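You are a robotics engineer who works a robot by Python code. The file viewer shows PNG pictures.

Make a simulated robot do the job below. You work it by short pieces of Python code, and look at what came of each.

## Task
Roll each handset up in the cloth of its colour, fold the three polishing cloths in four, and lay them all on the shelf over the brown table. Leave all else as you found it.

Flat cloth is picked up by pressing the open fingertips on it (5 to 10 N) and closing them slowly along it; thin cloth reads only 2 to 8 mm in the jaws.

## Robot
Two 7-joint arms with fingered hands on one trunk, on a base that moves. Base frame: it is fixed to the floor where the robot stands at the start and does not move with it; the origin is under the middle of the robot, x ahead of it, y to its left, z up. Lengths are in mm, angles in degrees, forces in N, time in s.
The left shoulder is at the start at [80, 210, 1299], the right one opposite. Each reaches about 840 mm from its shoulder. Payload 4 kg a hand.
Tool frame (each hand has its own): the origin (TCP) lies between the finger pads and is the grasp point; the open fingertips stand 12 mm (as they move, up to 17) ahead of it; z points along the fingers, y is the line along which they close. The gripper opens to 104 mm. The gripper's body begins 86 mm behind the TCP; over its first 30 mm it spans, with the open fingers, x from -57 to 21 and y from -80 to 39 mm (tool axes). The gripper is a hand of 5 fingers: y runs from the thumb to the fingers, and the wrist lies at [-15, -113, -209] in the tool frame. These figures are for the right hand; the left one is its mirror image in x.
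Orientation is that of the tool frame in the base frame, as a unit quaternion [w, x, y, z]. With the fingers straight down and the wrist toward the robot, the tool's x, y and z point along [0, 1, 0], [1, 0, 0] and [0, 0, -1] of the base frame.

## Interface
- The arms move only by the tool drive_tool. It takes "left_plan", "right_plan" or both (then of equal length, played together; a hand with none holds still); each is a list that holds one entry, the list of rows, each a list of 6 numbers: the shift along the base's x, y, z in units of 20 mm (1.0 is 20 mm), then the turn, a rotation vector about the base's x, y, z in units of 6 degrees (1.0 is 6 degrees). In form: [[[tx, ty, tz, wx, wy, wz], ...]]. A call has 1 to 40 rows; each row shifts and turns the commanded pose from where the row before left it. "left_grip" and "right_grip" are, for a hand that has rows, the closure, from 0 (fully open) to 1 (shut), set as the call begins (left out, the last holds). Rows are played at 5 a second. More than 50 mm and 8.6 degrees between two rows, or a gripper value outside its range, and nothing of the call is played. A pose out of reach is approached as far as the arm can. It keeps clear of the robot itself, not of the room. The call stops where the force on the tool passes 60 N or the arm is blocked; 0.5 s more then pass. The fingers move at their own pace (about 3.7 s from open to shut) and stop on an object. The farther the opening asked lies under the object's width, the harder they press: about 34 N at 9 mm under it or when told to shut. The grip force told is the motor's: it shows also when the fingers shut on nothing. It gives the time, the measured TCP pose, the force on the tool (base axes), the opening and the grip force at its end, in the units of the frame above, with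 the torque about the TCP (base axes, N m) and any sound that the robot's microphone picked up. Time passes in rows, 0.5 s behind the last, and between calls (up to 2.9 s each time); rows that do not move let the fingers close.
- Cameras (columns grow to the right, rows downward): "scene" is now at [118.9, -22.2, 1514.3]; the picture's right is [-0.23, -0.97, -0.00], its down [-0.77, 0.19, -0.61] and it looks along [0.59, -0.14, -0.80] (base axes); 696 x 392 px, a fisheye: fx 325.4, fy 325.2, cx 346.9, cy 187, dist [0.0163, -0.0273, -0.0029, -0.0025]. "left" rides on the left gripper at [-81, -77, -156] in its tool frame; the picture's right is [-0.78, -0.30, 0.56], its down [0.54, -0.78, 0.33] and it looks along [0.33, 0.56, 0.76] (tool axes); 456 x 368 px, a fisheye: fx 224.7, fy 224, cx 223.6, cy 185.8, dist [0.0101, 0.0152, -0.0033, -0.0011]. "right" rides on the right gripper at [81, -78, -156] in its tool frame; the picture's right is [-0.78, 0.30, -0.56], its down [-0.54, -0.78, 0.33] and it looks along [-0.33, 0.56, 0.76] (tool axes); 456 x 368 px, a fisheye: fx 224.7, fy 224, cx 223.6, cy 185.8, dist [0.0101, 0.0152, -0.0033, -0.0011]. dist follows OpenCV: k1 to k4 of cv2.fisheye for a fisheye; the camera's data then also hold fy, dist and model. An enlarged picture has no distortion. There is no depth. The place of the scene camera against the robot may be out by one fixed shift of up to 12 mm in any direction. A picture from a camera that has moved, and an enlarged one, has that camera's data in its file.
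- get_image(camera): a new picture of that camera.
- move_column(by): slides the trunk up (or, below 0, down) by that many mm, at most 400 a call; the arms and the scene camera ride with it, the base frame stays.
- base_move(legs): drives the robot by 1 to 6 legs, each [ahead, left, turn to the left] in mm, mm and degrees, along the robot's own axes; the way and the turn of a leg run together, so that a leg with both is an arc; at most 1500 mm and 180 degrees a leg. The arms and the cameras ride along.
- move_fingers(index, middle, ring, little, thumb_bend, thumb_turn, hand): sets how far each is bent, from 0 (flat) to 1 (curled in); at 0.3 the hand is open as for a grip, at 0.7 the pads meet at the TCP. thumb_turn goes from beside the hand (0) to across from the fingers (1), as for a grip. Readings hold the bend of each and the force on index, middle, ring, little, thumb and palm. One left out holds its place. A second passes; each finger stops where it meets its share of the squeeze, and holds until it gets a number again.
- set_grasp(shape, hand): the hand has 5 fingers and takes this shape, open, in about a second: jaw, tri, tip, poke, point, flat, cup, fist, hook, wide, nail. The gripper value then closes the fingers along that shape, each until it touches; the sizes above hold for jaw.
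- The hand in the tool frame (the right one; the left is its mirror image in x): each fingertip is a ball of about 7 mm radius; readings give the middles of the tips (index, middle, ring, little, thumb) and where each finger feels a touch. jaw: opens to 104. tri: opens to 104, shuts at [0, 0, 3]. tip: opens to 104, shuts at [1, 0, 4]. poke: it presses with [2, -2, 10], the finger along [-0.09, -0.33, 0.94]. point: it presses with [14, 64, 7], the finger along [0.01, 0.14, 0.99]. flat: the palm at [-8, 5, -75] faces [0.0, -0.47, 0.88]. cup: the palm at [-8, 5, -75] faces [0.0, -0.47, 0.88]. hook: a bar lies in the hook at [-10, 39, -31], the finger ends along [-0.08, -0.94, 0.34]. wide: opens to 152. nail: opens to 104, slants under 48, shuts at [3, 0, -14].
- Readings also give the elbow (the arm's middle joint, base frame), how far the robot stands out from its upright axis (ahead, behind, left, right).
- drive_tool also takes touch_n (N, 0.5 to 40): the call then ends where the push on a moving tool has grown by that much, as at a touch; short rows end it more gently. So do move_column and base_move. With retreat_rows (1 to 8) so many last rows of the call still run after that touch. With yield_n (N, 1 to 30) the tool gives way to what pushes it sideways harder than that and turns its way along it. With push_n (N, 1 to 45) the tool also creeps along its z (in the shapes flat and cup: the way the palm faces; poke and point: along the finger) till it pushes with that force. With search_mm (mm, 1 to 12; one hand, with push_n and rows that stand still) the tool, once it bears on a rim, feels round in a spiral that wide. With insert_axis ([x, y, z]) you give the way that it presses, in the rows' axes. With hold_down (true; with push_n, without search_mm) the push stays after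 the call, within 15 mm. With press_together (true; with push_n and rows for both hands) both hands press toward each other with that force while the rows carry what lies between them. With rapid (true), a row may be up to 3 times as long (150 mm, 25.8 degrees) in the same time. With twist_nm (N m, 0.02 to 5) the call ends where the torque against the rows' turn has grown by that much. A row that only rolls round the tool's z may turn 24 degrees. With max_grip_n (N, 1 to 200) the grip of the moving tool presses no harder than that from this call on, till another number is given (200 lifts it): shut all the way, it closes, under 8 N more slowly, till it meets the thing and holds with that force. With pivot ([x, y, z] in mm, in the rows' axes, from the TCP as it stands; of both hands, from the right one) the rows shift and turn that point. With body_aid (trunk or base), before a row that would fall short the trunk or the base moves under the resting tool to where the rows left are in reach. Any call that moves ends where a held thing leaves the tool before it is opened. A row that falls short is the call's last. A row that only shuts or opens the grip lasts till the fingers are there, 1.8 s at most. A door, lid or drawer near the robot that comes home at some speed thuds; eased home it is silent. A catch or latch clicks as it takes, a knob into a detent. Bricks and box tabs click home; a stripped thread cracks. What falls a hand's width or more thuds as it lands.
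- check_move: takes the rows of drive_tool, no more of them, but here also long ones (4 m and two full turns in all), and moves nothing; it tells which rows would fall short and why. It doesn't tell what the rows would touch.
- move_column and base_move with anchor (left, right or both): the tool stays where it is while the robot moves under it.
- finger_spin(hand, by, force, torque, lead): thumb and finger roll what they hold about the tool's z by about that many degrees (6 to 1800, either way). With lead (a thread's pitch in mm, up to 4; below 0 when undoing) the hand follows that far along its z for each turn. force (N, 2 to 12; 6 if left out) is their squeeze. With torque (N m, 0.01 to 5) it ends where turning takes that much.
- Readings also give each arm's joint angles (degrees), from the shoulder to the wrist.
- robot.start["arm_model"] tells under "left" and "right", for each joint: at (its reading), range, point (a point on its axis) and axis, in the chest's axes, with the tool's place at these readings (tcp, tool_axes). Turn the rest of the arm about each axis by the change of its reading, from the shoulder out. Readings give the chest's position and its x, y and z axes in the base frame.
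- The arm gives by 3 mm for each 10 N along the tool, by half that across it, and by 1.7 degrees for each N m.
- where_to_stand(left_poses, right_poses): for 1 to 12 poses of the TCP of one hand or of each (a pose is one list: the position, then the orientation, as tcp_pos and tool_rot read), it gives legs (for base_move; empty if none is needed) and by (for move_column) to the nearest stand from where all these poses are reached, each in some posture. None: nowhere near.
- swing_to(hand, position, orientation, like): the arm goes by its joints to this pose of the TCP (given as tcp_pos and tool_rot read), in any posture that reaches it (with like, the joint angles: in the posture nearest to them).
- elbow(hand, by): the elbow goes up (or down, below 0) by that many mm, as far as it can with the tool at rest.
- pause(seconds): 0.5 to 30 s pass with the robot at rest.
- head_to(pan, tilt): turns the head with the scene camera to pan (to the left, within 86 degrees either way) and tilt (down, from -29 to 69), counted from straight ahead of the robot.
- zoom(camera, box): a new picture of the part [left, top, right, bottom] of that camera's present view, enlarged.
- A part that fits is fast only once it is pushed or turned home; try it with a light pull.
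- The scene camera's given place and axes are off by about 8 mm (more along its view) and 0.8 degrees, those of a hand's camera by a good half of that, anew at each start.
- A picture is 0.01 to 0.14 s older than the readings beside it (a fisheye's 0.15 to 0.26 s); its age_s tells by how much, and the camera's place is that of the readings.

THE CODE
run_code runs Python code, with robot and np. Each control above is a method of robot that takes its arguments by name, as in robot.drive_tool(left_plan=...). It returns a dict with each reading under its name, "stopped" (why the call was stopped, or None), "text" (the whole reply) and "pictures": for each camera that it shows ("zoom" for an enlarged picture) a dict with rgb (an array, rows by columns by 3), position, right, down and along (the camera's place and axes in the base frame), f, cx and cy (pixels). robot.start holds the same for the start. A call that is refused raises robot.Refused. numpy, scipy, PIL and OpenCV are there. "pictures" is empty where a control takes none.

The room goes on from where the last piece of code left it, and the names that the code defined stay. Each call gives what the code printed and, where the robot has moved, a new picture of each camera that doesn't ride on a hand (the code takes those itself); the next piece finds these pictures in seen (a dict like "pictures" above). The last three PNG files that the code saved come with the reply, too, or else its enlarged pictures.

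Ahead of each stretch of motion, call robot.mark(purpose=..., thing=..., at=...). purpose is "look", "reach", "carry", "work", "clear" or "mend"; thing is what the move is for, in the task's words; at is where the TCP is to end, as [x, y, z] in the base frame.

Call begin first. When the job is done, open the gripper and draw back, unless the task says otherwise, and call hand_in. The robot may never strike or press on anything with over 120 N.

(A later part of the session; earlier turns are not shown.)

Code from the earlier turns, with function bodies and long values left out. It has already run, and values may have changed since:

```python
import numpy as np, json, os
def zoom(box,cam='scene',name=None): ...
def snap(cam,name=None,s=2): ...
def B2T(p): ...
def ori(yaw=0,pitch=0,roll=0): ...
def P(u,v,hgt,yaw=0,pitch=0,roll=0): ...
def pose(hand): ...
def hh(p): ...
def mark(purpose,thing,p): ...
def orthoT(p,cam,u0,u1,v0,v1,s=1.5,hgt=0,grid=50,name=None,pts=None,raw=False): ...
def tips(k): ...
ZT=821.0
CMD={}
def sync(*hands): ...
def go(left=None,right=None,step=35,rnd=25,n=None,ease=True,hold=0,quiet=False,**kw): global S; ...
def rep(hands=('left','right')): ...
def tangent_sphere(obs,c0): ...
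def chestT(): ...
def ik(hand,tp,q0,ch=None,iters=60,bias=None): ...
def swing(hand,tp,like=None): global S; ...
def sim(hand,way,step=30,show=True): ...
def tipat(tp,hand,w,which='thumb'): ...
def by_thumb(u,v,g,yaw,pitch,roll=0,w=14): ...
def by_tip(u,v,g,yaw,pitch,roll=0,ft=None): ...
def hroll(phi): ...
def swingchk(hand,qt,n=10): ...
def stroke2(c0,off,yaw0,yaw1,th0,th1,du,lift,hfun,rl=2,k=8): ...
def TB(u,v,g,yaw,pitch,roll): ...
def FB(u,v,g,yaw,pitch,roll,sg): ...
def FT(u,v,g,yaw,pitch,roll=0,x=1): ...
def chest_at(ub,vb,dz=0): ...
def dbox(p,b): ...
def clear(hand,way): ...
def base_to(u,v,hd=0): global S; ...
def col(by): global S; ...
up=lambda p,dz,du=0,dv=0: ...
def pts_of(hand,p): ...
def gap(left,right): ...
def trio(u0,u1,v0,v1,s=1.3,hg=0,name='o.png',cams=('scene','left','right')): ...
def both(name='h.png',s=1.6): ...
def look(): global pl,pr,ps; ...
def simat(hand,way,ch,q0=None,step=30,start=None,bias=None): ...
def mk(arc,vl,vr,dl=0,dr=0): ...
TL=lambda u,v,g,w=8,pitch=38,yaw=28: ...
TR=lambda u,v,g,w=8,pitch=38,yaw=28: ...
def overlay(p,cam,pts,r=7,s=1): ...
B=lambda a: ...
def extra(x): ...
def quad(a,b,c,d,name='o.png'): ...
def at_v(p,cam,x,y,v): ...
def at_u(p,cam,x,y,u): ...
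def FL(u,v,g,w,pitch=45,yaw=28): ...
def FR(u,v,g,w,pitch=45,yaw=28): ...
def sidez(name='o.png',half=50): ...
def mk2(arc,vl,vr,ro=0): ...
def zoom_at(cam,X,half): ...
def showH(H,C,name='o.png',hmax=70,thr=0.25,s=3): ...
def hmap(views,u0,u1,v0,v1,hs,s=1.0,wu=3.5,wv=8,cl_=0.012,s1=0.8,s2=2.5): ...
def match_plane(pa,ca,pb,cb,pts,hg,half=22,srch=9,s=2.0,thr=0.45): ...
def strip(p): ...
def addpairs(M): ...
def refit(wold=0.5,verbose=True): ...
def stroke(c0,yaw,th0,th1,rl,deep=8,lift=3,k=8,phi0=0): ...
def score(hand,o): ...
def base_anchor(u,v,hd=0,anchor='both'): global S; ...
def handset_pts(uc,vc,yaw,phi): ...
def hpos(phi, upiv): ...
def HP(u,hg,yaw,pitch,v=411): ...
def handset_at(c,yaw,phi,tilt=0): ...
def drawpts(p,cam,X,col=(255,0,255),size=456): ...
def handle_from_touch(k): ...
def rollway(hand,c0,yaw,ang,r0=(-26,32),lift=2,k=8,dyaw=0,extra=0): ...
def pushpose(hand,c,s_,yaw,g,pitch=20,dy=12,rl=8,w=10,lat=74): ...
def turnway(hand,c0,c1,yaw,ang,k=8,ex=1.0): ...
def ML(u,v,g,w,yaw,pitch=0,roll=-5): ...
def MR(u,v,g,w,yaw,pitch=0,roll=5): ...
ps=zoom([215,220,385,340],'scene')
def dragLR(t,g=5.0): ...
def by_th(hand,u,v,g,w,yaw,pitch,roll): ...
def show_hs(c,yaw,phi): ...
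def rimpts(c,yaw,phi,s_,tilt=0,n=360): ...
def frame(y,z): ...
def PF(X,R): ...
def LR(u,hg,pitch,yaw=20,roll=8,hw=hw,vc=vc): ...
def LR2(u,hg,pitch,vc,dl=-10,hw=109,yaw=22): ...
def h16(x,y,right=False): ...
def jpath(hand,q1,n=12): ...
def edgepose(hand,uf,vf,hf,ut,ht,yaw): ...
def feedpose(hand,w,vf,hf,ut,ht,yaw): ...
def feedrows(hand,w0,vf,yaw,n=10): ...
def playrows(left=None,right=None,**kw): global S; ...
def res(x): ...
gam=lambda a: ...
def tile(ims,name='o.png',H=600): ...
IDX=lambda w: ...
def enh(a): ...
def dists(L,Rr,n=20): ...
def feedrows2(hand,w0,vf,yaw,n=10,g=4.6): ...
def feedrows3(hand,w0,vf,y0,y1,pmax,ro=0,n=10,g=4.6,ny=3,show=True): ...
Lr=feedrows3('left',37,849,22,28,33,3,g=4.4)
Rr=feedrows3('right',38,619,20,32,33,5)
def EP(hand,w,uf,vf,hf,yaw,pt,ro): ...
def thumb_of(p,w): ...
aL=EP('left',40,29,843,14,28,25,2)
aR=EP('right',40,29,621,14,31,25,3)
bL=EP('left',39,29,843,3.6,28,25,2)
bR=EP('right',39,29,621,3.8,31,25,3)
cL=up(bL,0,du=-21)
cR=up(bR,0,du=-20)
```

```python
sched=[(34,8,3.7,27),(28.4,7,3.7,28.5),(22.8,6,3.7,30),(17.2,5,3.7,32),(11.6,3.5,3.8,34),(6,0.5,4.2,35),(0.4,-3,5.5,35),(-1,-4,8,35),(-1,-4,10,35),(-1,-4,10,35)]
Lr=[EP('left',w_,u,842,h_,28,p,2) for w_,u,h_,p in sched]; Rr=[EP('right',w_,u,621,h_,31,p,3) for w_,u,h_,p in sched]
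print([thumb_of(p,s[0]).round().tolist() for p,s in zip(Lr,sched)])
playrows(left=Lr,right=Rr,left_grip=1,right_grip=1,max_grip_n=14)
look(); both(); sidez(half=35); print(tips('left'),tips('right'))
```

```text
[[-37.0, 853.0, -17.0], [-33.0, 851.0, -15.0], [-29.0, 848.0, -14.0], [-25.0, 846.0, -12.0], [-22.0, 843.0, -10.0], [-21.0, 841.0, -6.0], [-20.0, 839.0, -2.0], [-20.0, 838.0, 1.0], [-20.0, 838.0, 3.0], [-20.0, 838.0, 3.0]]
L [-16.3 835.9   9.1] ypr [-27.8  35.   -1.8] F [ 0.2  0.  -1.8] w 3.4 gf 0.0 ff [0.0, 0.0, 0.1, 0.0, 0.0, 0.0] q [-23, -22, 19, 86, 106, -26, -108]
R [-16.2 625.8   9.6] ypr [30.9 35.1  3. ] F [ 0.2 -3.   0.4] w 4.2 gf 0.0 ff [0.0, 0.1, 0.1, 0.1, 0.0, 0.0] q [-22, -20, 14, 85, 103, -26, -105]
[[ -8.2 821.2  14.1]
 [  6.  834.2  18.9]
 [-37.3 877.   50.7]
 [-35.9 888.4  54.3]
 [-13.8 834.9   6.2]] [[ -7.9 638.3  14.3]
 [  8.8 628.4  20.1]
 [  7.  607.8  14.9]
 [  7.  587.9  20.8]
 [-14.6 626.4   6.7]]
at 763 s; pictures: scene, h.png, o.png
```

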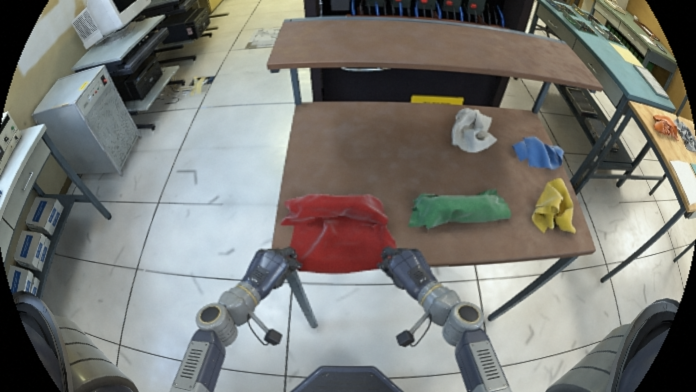

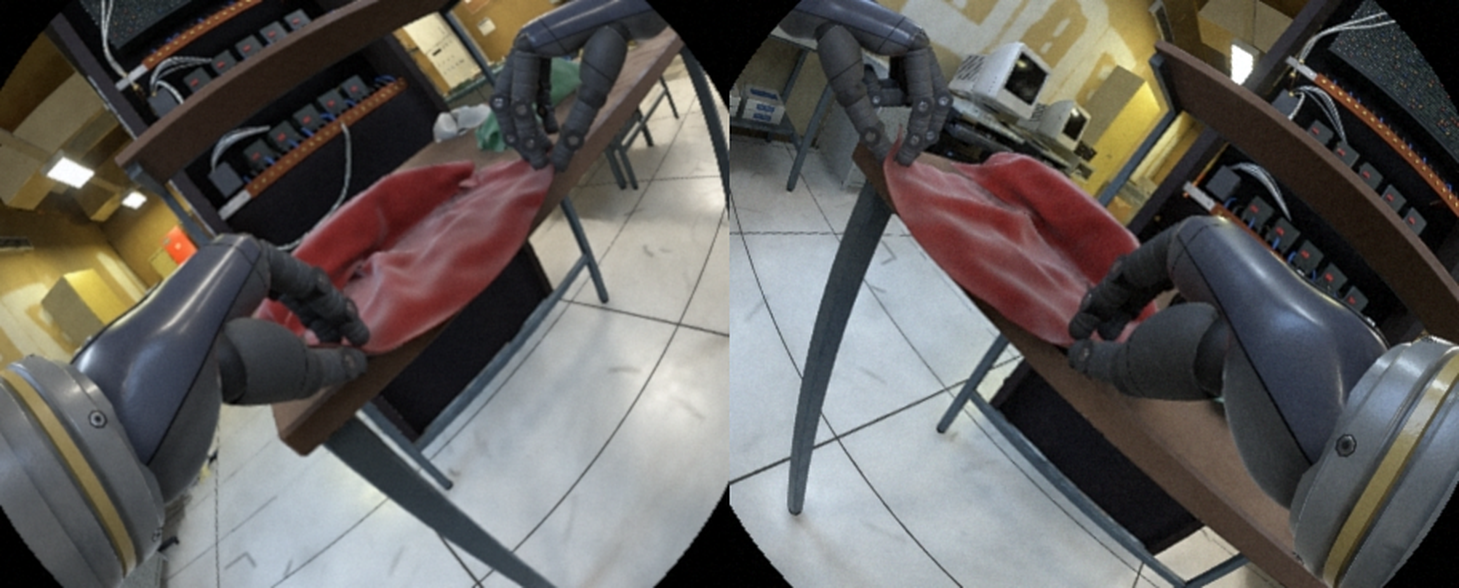

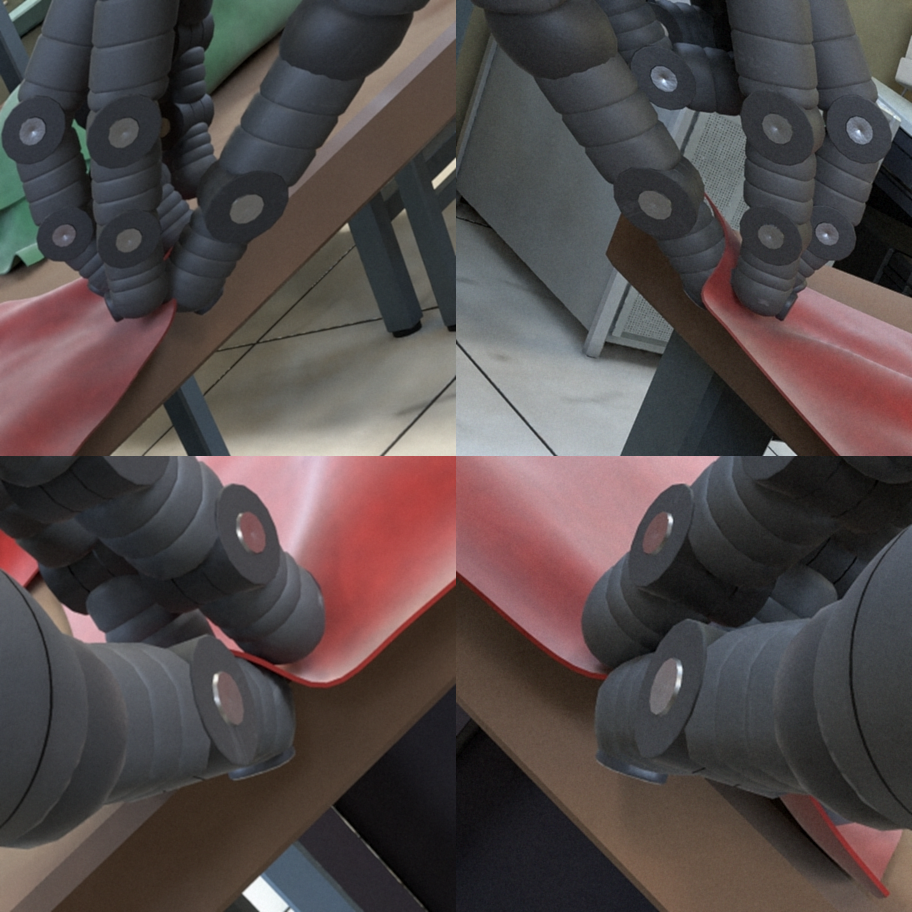

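```python
S=robot.pause(seconds=0.6); rep(); look(); sidez(half=35); print(tips('left'),tips('right'))
```

```text
L [-16.2 835.7   9. ] ypr [-27.8  34.9  -2. ] F [ 0.4 -0.9 -2.3] w 0.0 gf 13.7 ff [0.1, 0.0, 0.1, 0.0, 0.0, 0.0] q [-23, -22, 19, 86, 106, -26, -108]
R [-16.1 625.8   9.5] ypr [30.9 35.1  3. ] F [ 0.5 -2.3  0.7] w 0.0 gf 13.6 ff [0.0, 0.1, 0.0, 0.1, 0.1, 0.0] q [-22, -20, 14, 85, 103, -26, -105]
[[-16.4 824.9   7.9]
 [ -4.7 839.7   7.7]
 [-41.  878.2  56.4]
 [-38.  890.6  60.1]
 [-15.4 836.7   3.9]] [[-17.2 637.8   7.9]
 [ -5.5 620.1   8.8]
 [ -0.3 602.7   7.7]
 [  2.7 587.1  19.1]
 [-15.9 627.5   5.1]]
at 764 s; pictures: scene, o.png
```

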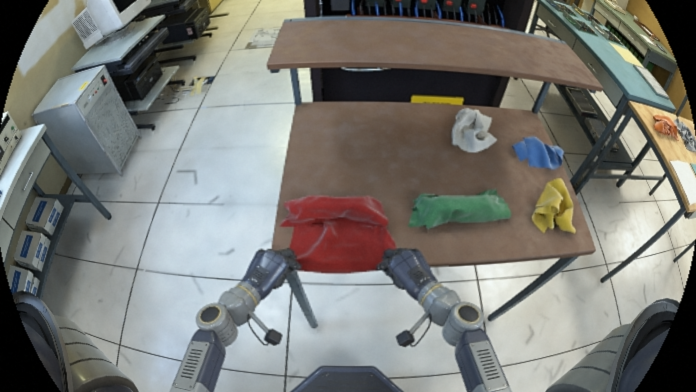

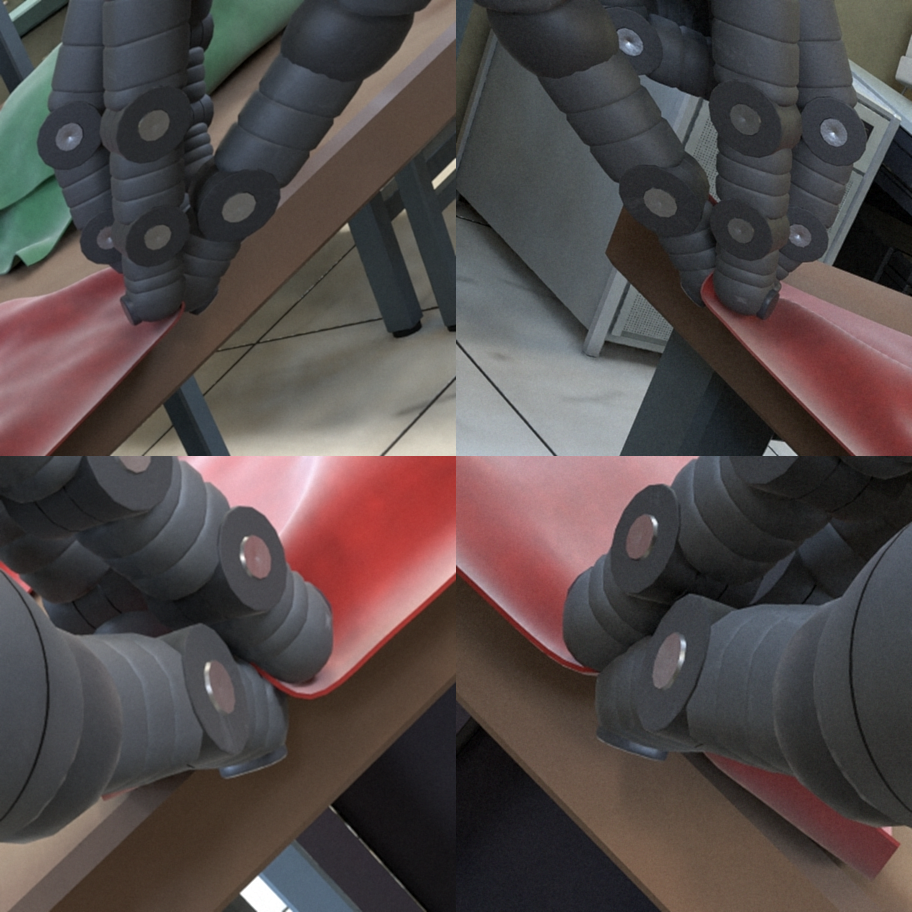

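```python
z1=zoom([270,175,410,285],'scene'); 
A_=orthoT(z1,'scene',-40,230,570,900,s=2.2,hgt=45,grid=25); 
X=handset_at(np.array([143,735,38.]),0,0)
tile([A_,drawpts(z1,'scene',X,(0,255,255),696)],'o.png',640)
```

```text
at 764 s; pictures: o.png
```

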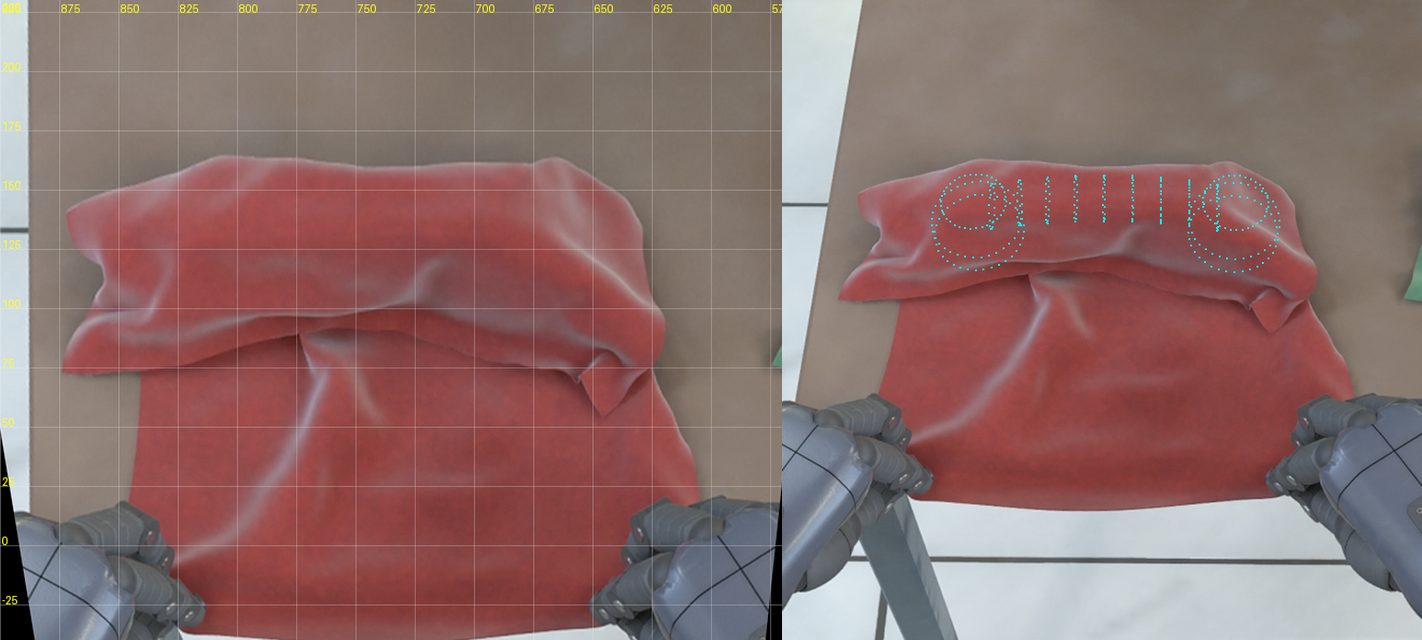

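```python
sync()
arc=[(-4,45,32,27),(45,98,20,24),(105,118,7,20),(152,108,-5,18),(184,78,-14,16)]
L,Rr=mk2(arc,841,622)
Lx,Rx=mk2([(193,58,-18,15),(192,42,-20,15)],841,622)
gap(L+Lx,Rr+Rx); print(score('left',sim('left',L+Lx)),score('right',sim('right',Rr+Rx)))
```

```text
hand gap min 25 at 30 end 25
end [-13.  52.  21.  33. -12. -67. -15.   0.] min [ -35.  -23.   19.   33.  -12.  -74. -107.    0.] max [-13.  52.  26. 103. 106. -19. -15.   0.] elbow [-138.2  867.2  294.4]
end [-11.  52.   2.  31.   0. -66.  -6.   0.] min [ -27.  -20.    2.   31.    0.  -73. -105.    0.] max [-11.  52.  15. 103. 103. -17.  -6.   0.] elbow [-133.8  547.3  294.5]
(31, 27, 0) (29, 34, 0)
at 764 s; pictures: none, as the robot has not moved
```

```python
arc=[(-4,45,32,31),(45,98,19,27),(105,118,7,22),(152,108,-5,19),(184,78,-14,17)]
L,Rr=mk2(arc,841,622,ro=2)
mark('work','red cloth',Rr[-1])
go(left=L,right=Rr,step=19,rnd=20)
look(); both(); z1=zoom([270,160,410,270],'scene'); tile([z1],'o.png',700)
```

```text
L [184.  838.4  77.9] ypr [-17.  -13.7  -2.4] F [-0.2 -6.1 -1.4] w 0.0 gf 14.2 ff [0.0, 0.1, 0.0, 0.0, 0.0, 0.0] q [-20, 46, 33, 53, -12, -73, -23]
R [184.  624.8  79. ] ypr [ 16.8 -13.6   2.1] F [1.4 5.  1.1] w 0.0 gf 13.8 ff [0.0, 0.1, 0.1, 0.0, 0.0, 0.0] q [-17, 44, 17, 52, -5, -72, -12]
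at 768 s; pictures: scene, h.png, o.png
```

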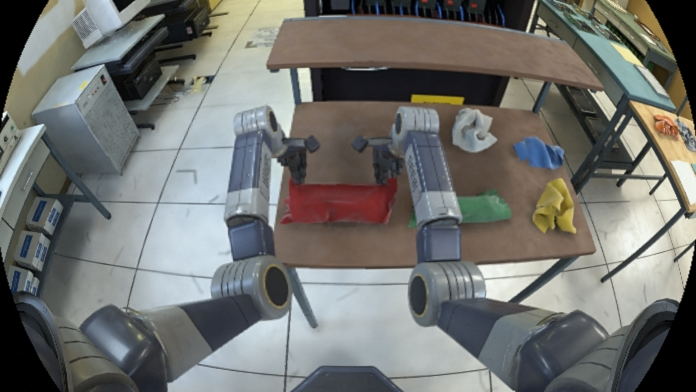

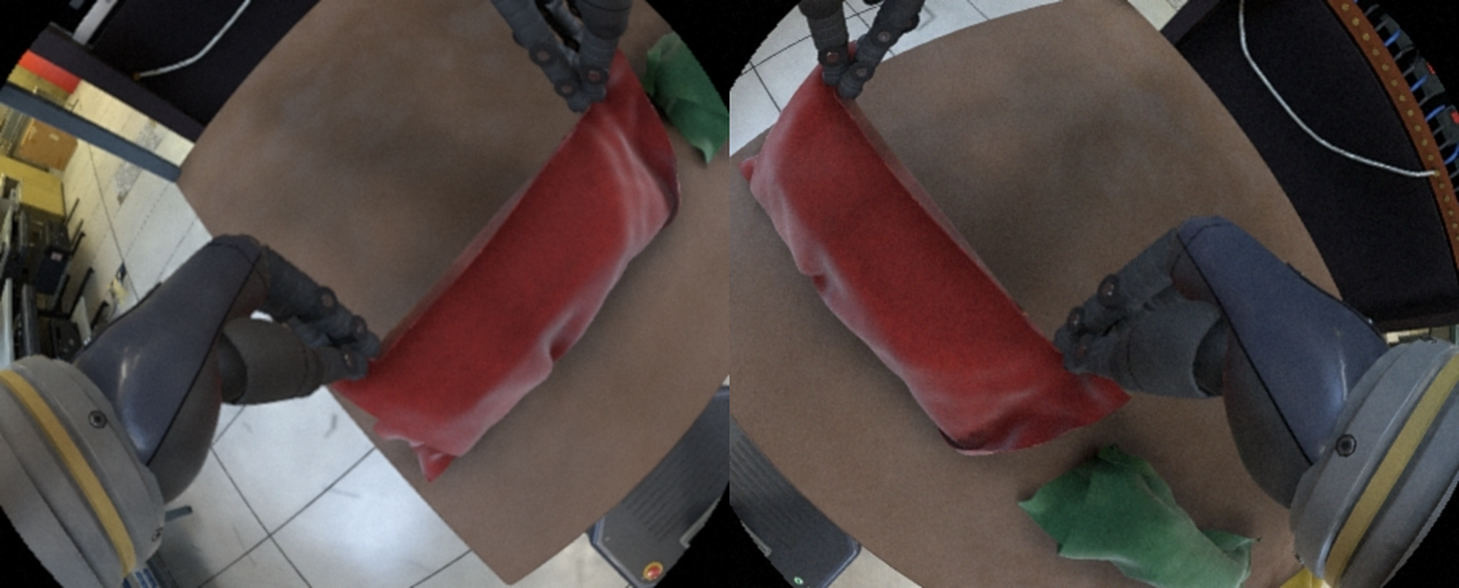

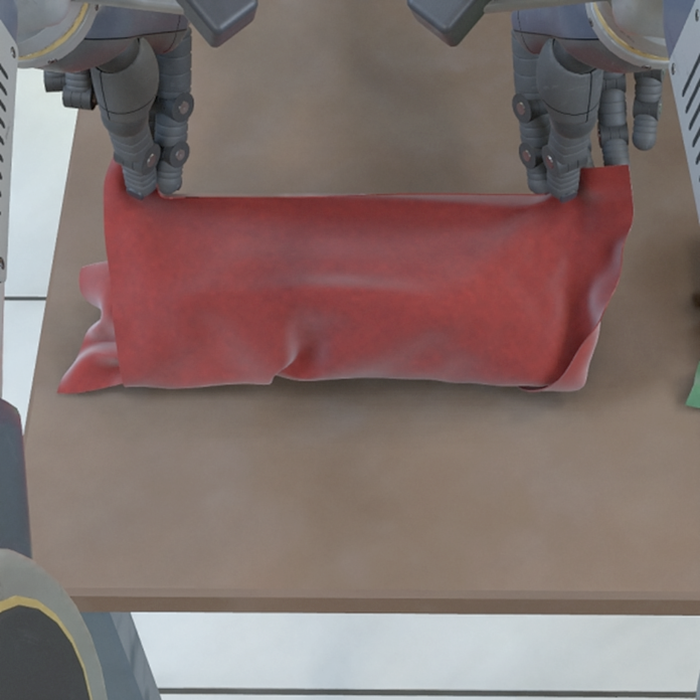

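```python
L,Rr=mk2([(200,60,-18,17),(199,42,-20,17)],836,627,ro=2)
gap(L,Rr); print(score('left',sim('left',L)),score('right',sim('right',Rr)))
mark('work','red cloth',Rr[-1])
go(left=L,right=Rr,step=9,rnd=10)
look(); both(); z1=zoom([270,160,410,270],'scene'); tile([z1],'o.png',700)
```

```text
hand gap min 28 at 30 end 28
end [-14.  55.  30.  29. -18. -65. -19.   0.] min [-20.  46.  30.  29. -18. -72. -23.   0.] max [-14.  55.  32.  52. -12. -65. -19.   0.] elbow [-127.3  857.2  305.9]
end [-14.  55.  16.  27.  -8. -65. -11.   0.] min [-17.  45.  16.  27.  -8. -72. -13.   0.] max [-14.  55.  17.  51.  -5. -65. -11.   0.] elbow [-126.2  565.4  303.9]
(27, 12, 0) (25, 13, 0)
L [200.2 835.7  41.6] ypr [-17.2 -19.5  -2.3] F [-0.7 -2.1 -1.6] w 0.0 gf 13.7 ff [0.0, 0.1, 0.0, 0.1, 0.1, 0.0] q [-14, 54, 30, 31, -16, -66, -19]
R [199.8 627.6  42. ] ypr [ 16.7 -20.1   1.7] F [-0.9  1.5  1.6] w 0.0 gf 13.7 ff [0.0, 0.0, 0.0, 0.0, 0.0, 0.1] q [-14, 54, 15, 28, -8, -65, -10]
at 770 s; pictures: scene, h.png, o.png
```

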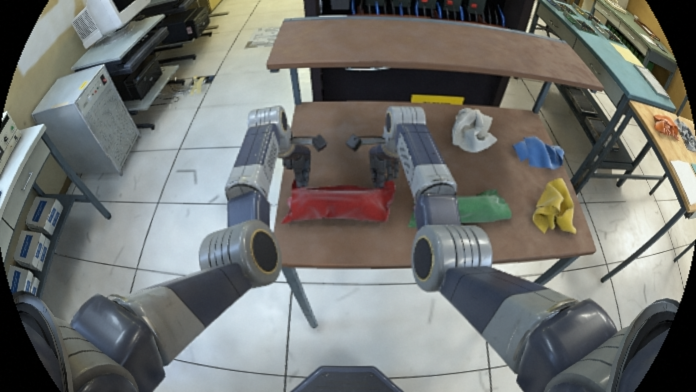

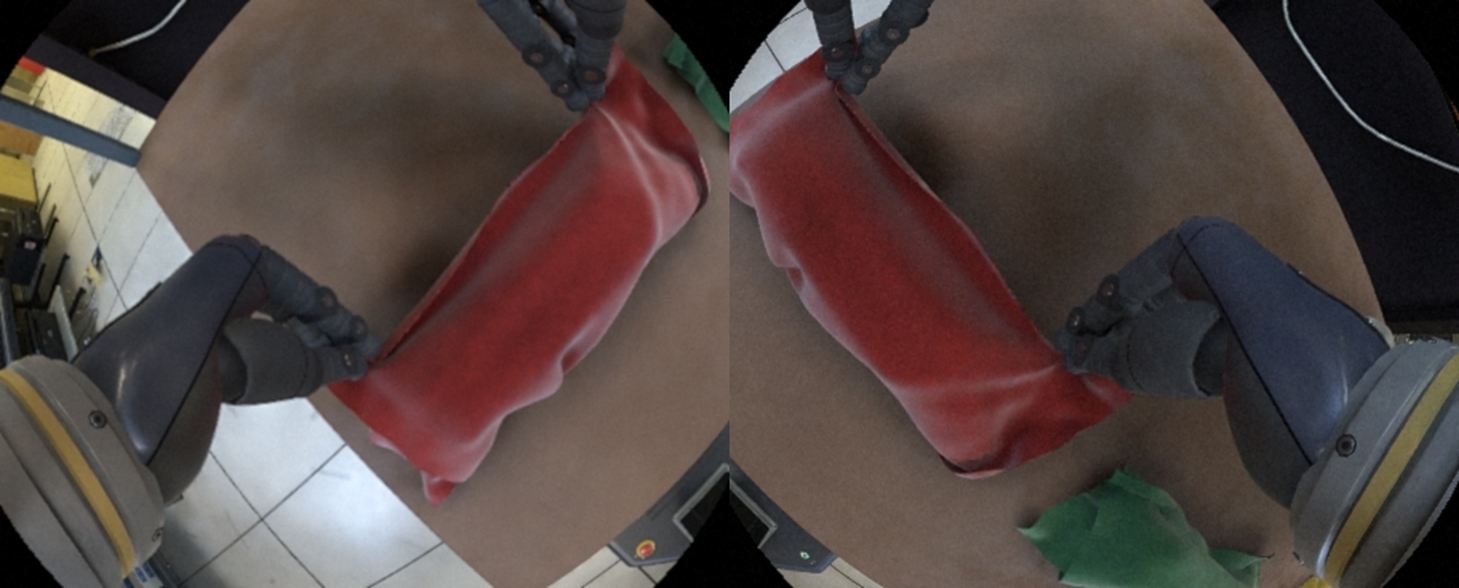

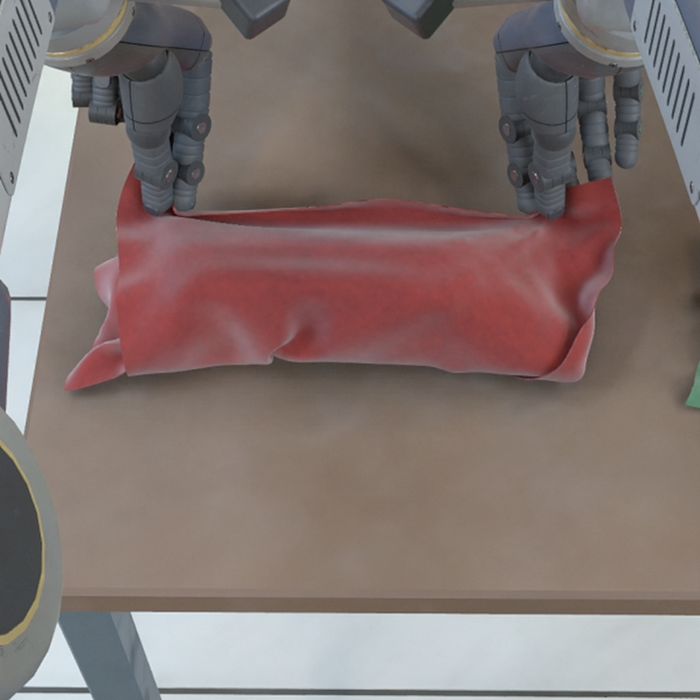

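```python
L,Rr=mk2([(195,29,-18,17)],835,628,ro=2)
go(left=L,right=Rr,n=3,quiet=True)
L,Rr=mk2([(208,29,-16,17)],835,628,ro=2)
mark('clear','red cloth',up(Rr[-1],80))
go(left=L,right=Rr,n=4,hold=1,left_grip=1-24/104,right_grip=1-24/104,quiet=True)
L,Rr=mk2([(218,50,-10,18),(222,115,2,22)],842,622,ro=2)
go(left=L,right=Rr,step=22)
look(); both(); z1=zoom([270,160,410,270],'scene'); tile([z1],'o.png',700)
```

```text
L [222.5 842.  115.1] ypr [-22.    2.1  -2.1] F [ 1.1 -0.1 -1.7] w 24.7 gf 0.0 ff [0.0, 0.1, 0.0, 0.0, 0.0, 0.0] q [-20, 44, 36, 60, 0, -66, -36]
R [222.6 622.  114.6] ypr [22.   2.1  1.6] F [ 0.3 -1.6  0.2] w 23.9 gf 0.2 ff [0.0, 0.0, 0.0, 0.0, 0.1, 0.1] q [-16, 41, 18, 60, 5, -63, -24]
at 774 s; pictures: scene, h.png, o.png
```

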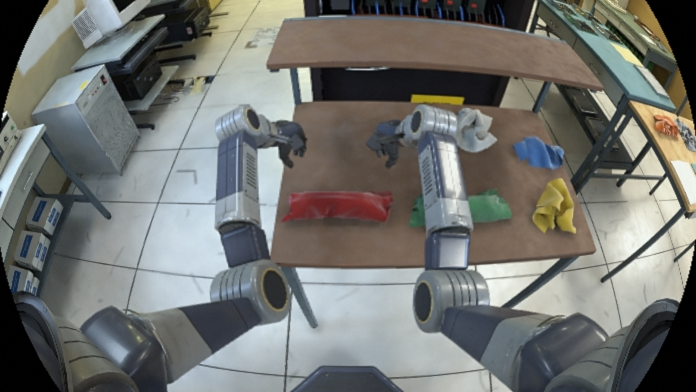

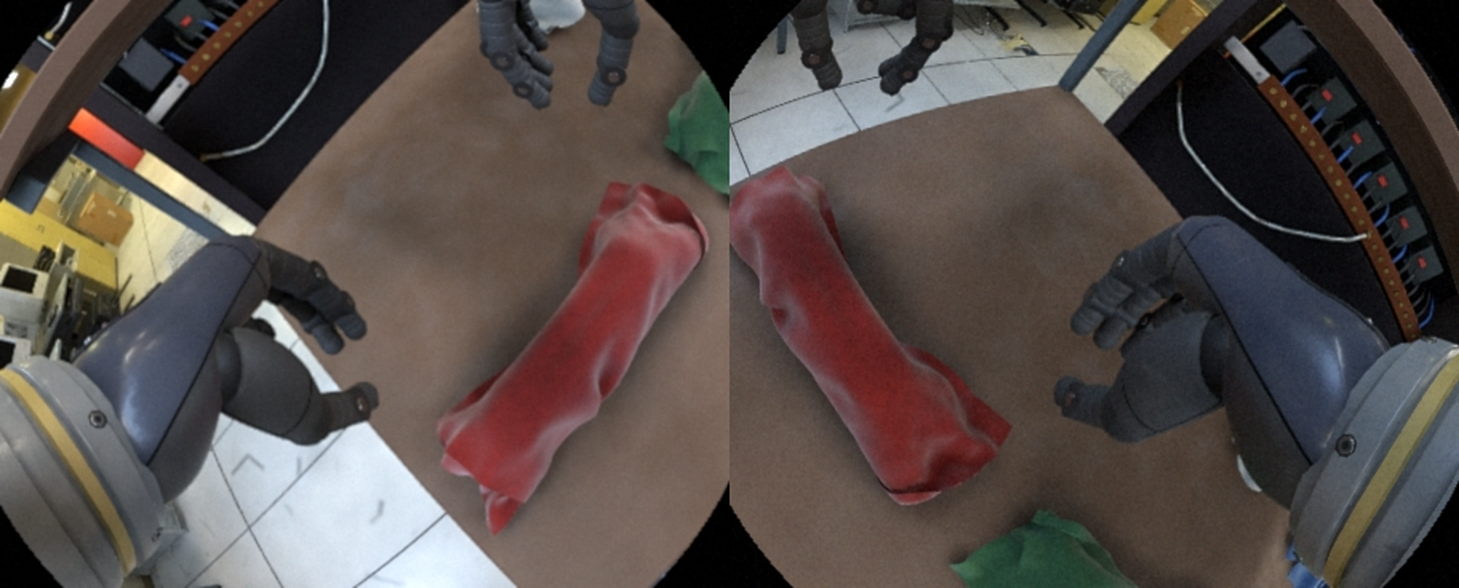

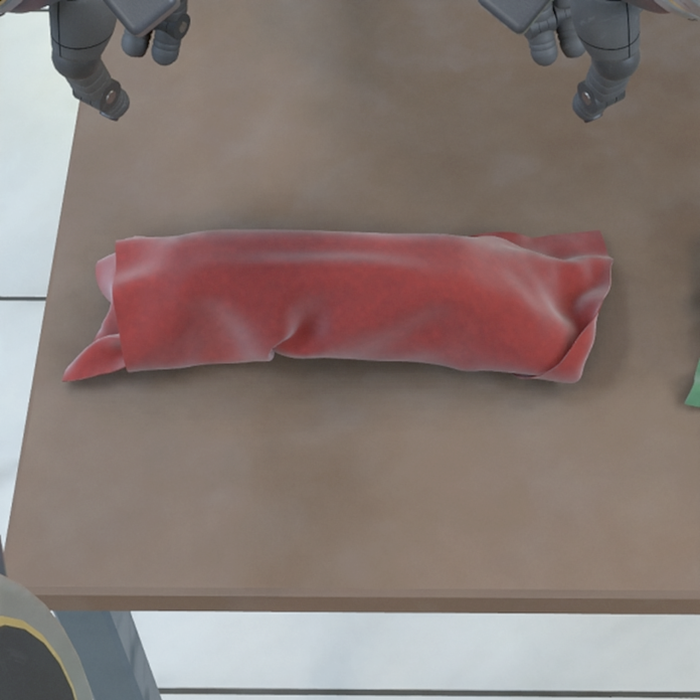

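```python
z1=zoom([440,95,510,165],'scene'); z2=zoom([505,120,575,190],'scene'); z3=zoom([520,172,590,242],'scene')
tile([z1,z2,z3],'o.png',600)
orthoT(ps,'scene',-20,600,-20,920,s=1.3,hgt=0,name='h.png');
```

```text
at 774 s; pictures: o.png, h.png
```

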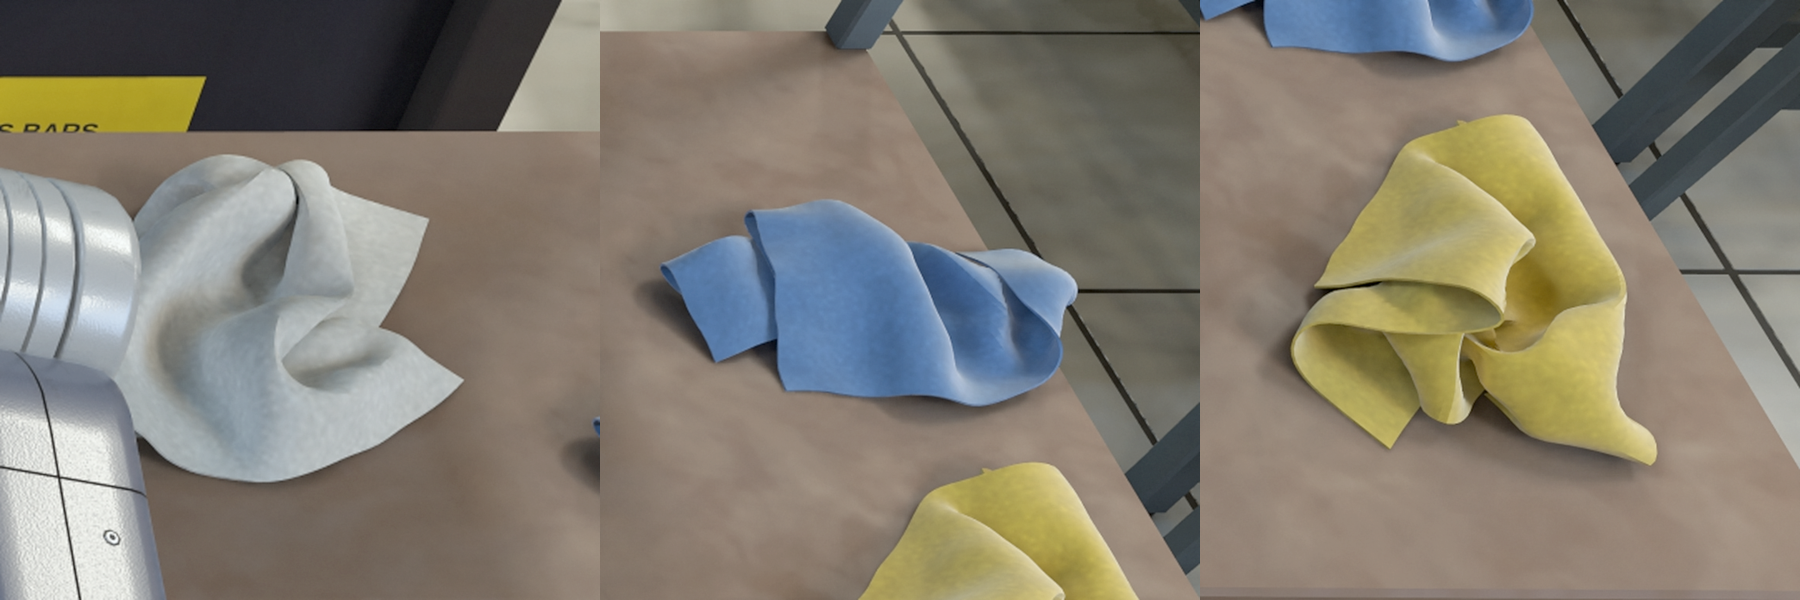

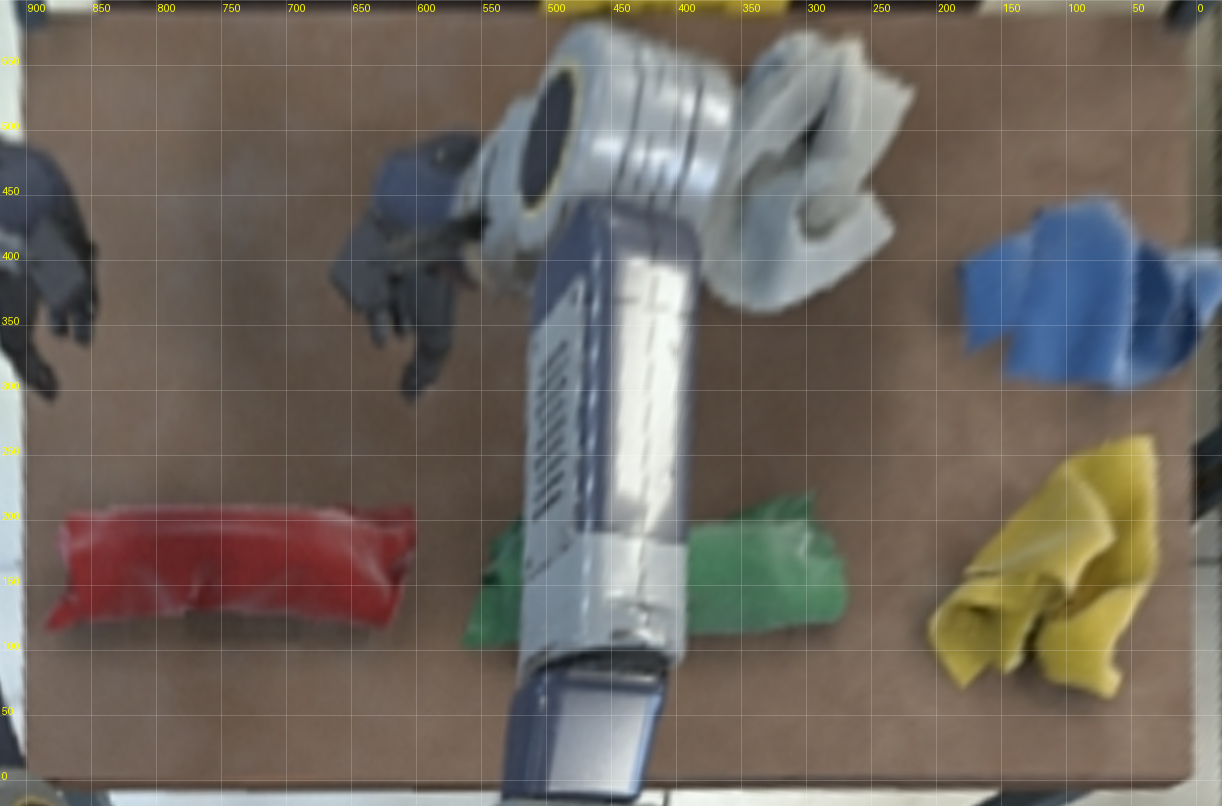

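```python
print(hh(B2T([0,0,0])), S['stands out'] if 'stands out' in S else None)
mark('look','polishing cloths',pose('right'))
S=robot.head_to(pan=-35,tilt=53); ps=snap('scene','s.png')
orthoT(ps,'scene',-900,700,-900,900,s=0.5,hgt=-ZT,grid=100,name='o.png');
```

```text
[ 135.2 -498.4 -821. ] [720.0, 270.0, 290.0, 290.0]
at 776 s; pictures: scene, s.png, o.png
```

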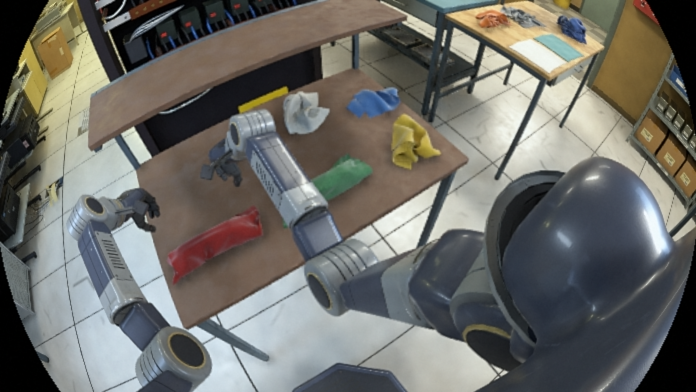

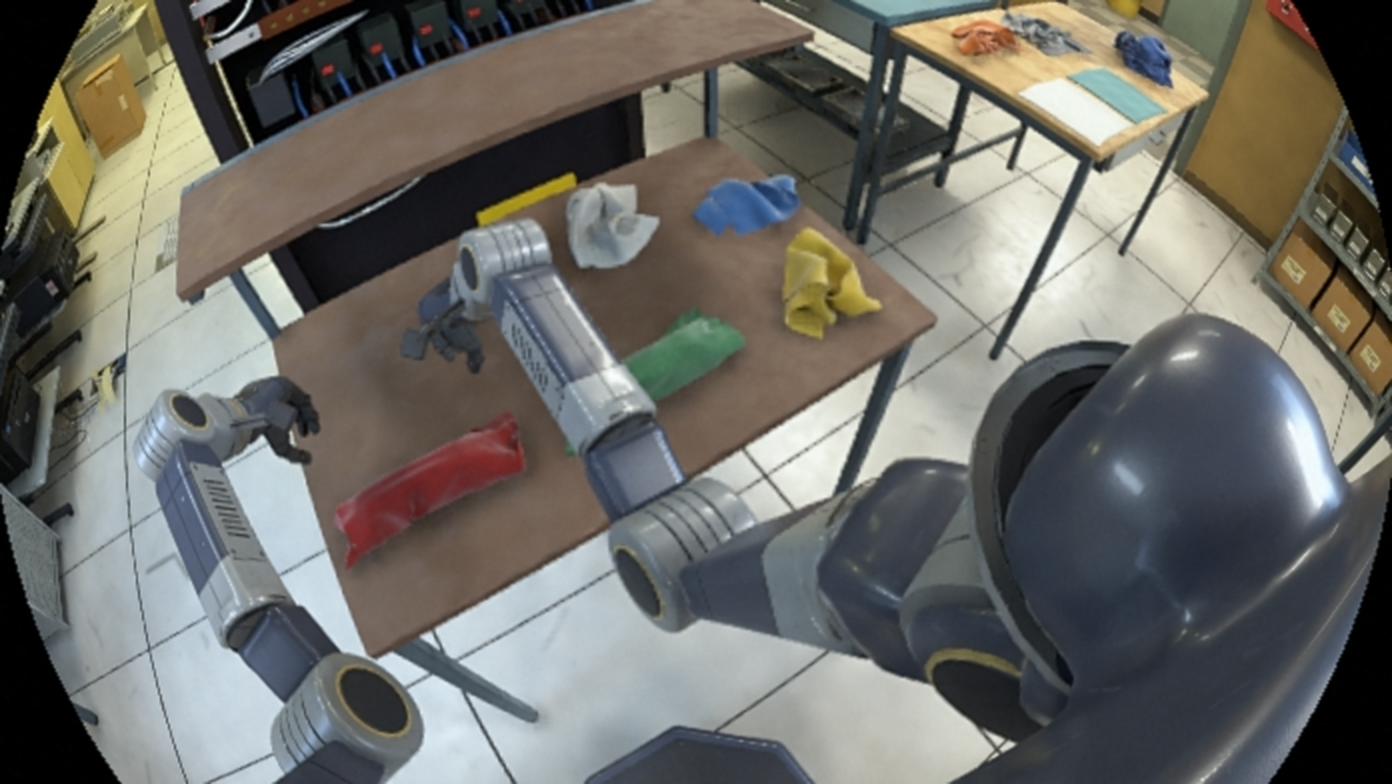

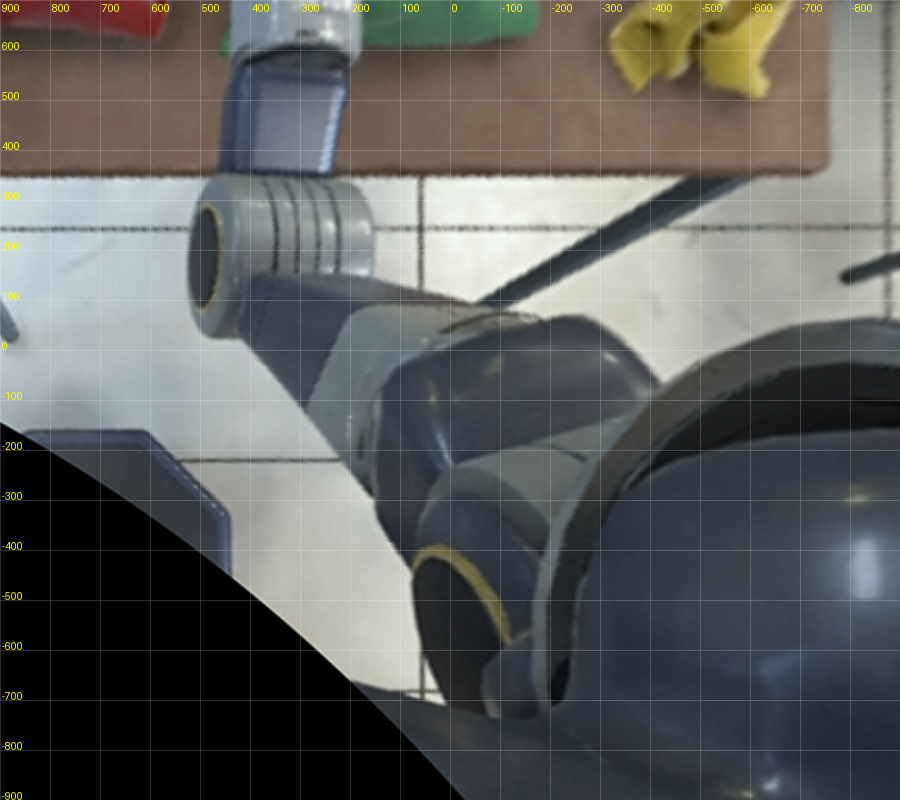

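```python
mark('reach','yellow polishing cloth',P(230,50,115))
S=robot.head_to(pan=0,tilt=53)
base_to(-420,140,0); rep()
look(); both(); z1=zoom_at('scene',[150,130,10],50); tile([z1],'o.png',800)
```

```text
base None [-417.2  135.4    0.1] None
L [238.6 268.  114.7] ypr [-22.    2.   -2.1] F [ 0.8 -0.3 -0.7] w 24.7 gf 0.1 ff [0.0, 0.0, 0.0, 0.0, 0.1, 0.0] q [-20, 44, 36, 60, 0, -66, -36]
R [238.7  48.3 114.9] ypr [22.   2.1  1.9] F [ 1.5 -1.4  1.6] w 23.9 gf 0.1 ff [0.0, 0.1, 0.0, 0.1, 0.0, 0.0] q [-16, 41, 18, 60, 5, -63, -24]
at 780 s; pictures: scene, h.png, o.png
```

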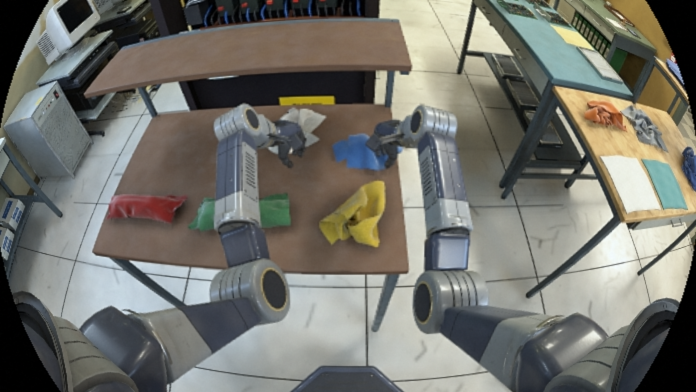

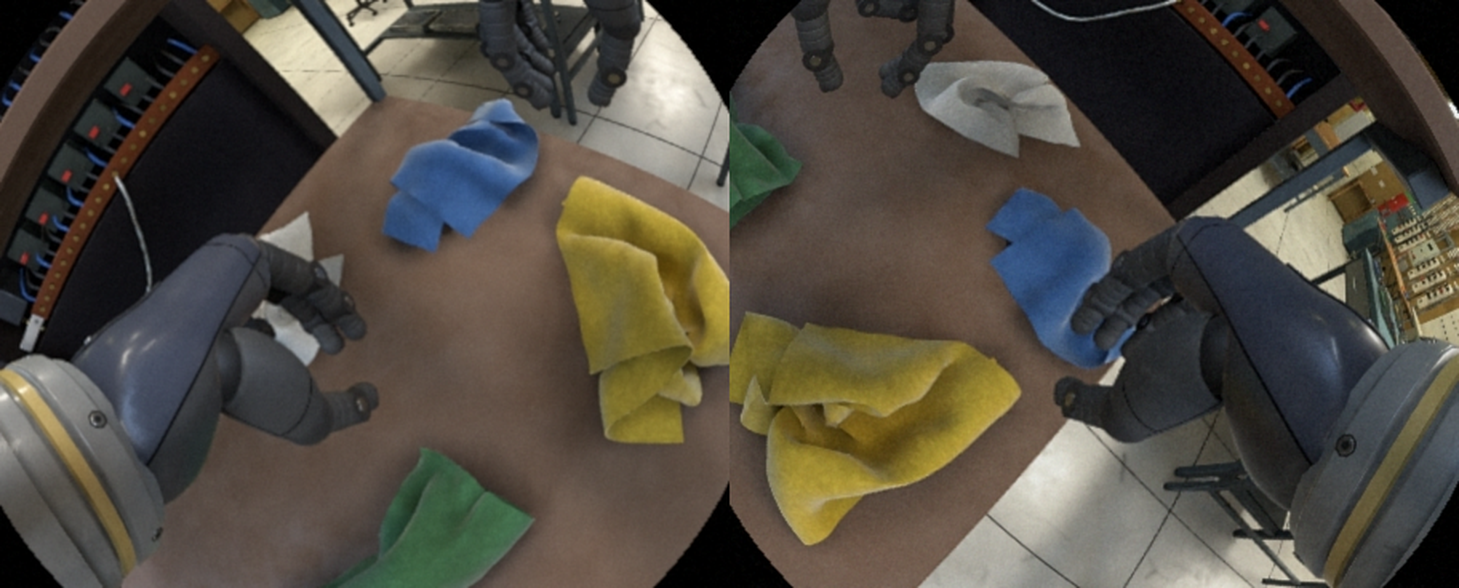

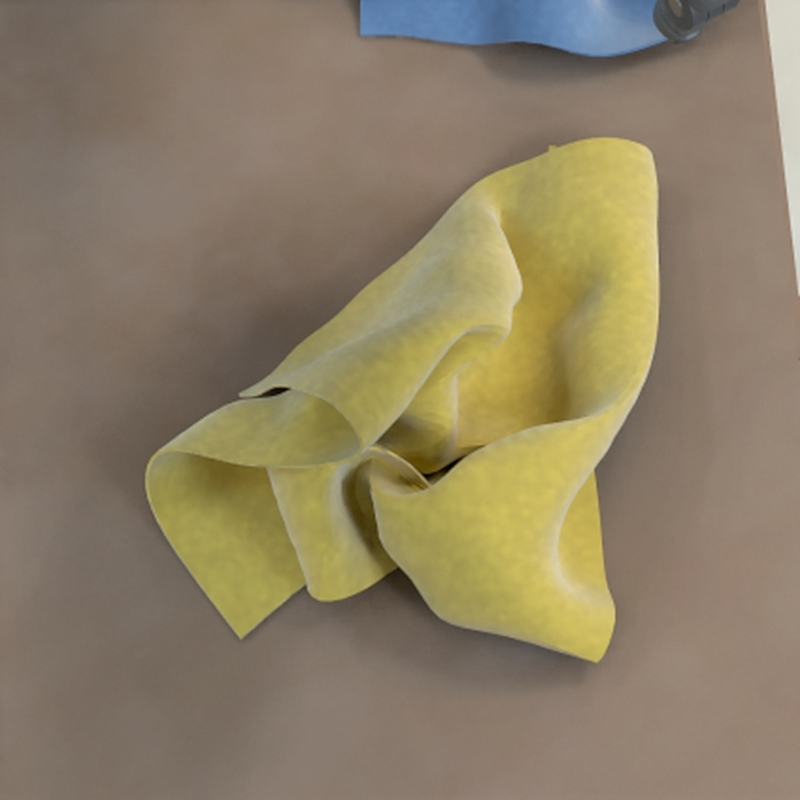

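```python
zw=zoom([560,80,696,216],'scene'); tile([zw],'s.png',700)
z2=zoom([320,100,456,290],'left'); z3=zoom([0,175,195,360],'right'); tile([z2,z3],'h.png',760)
```

```text
at 780 s; pictures: s.png, h.png
```

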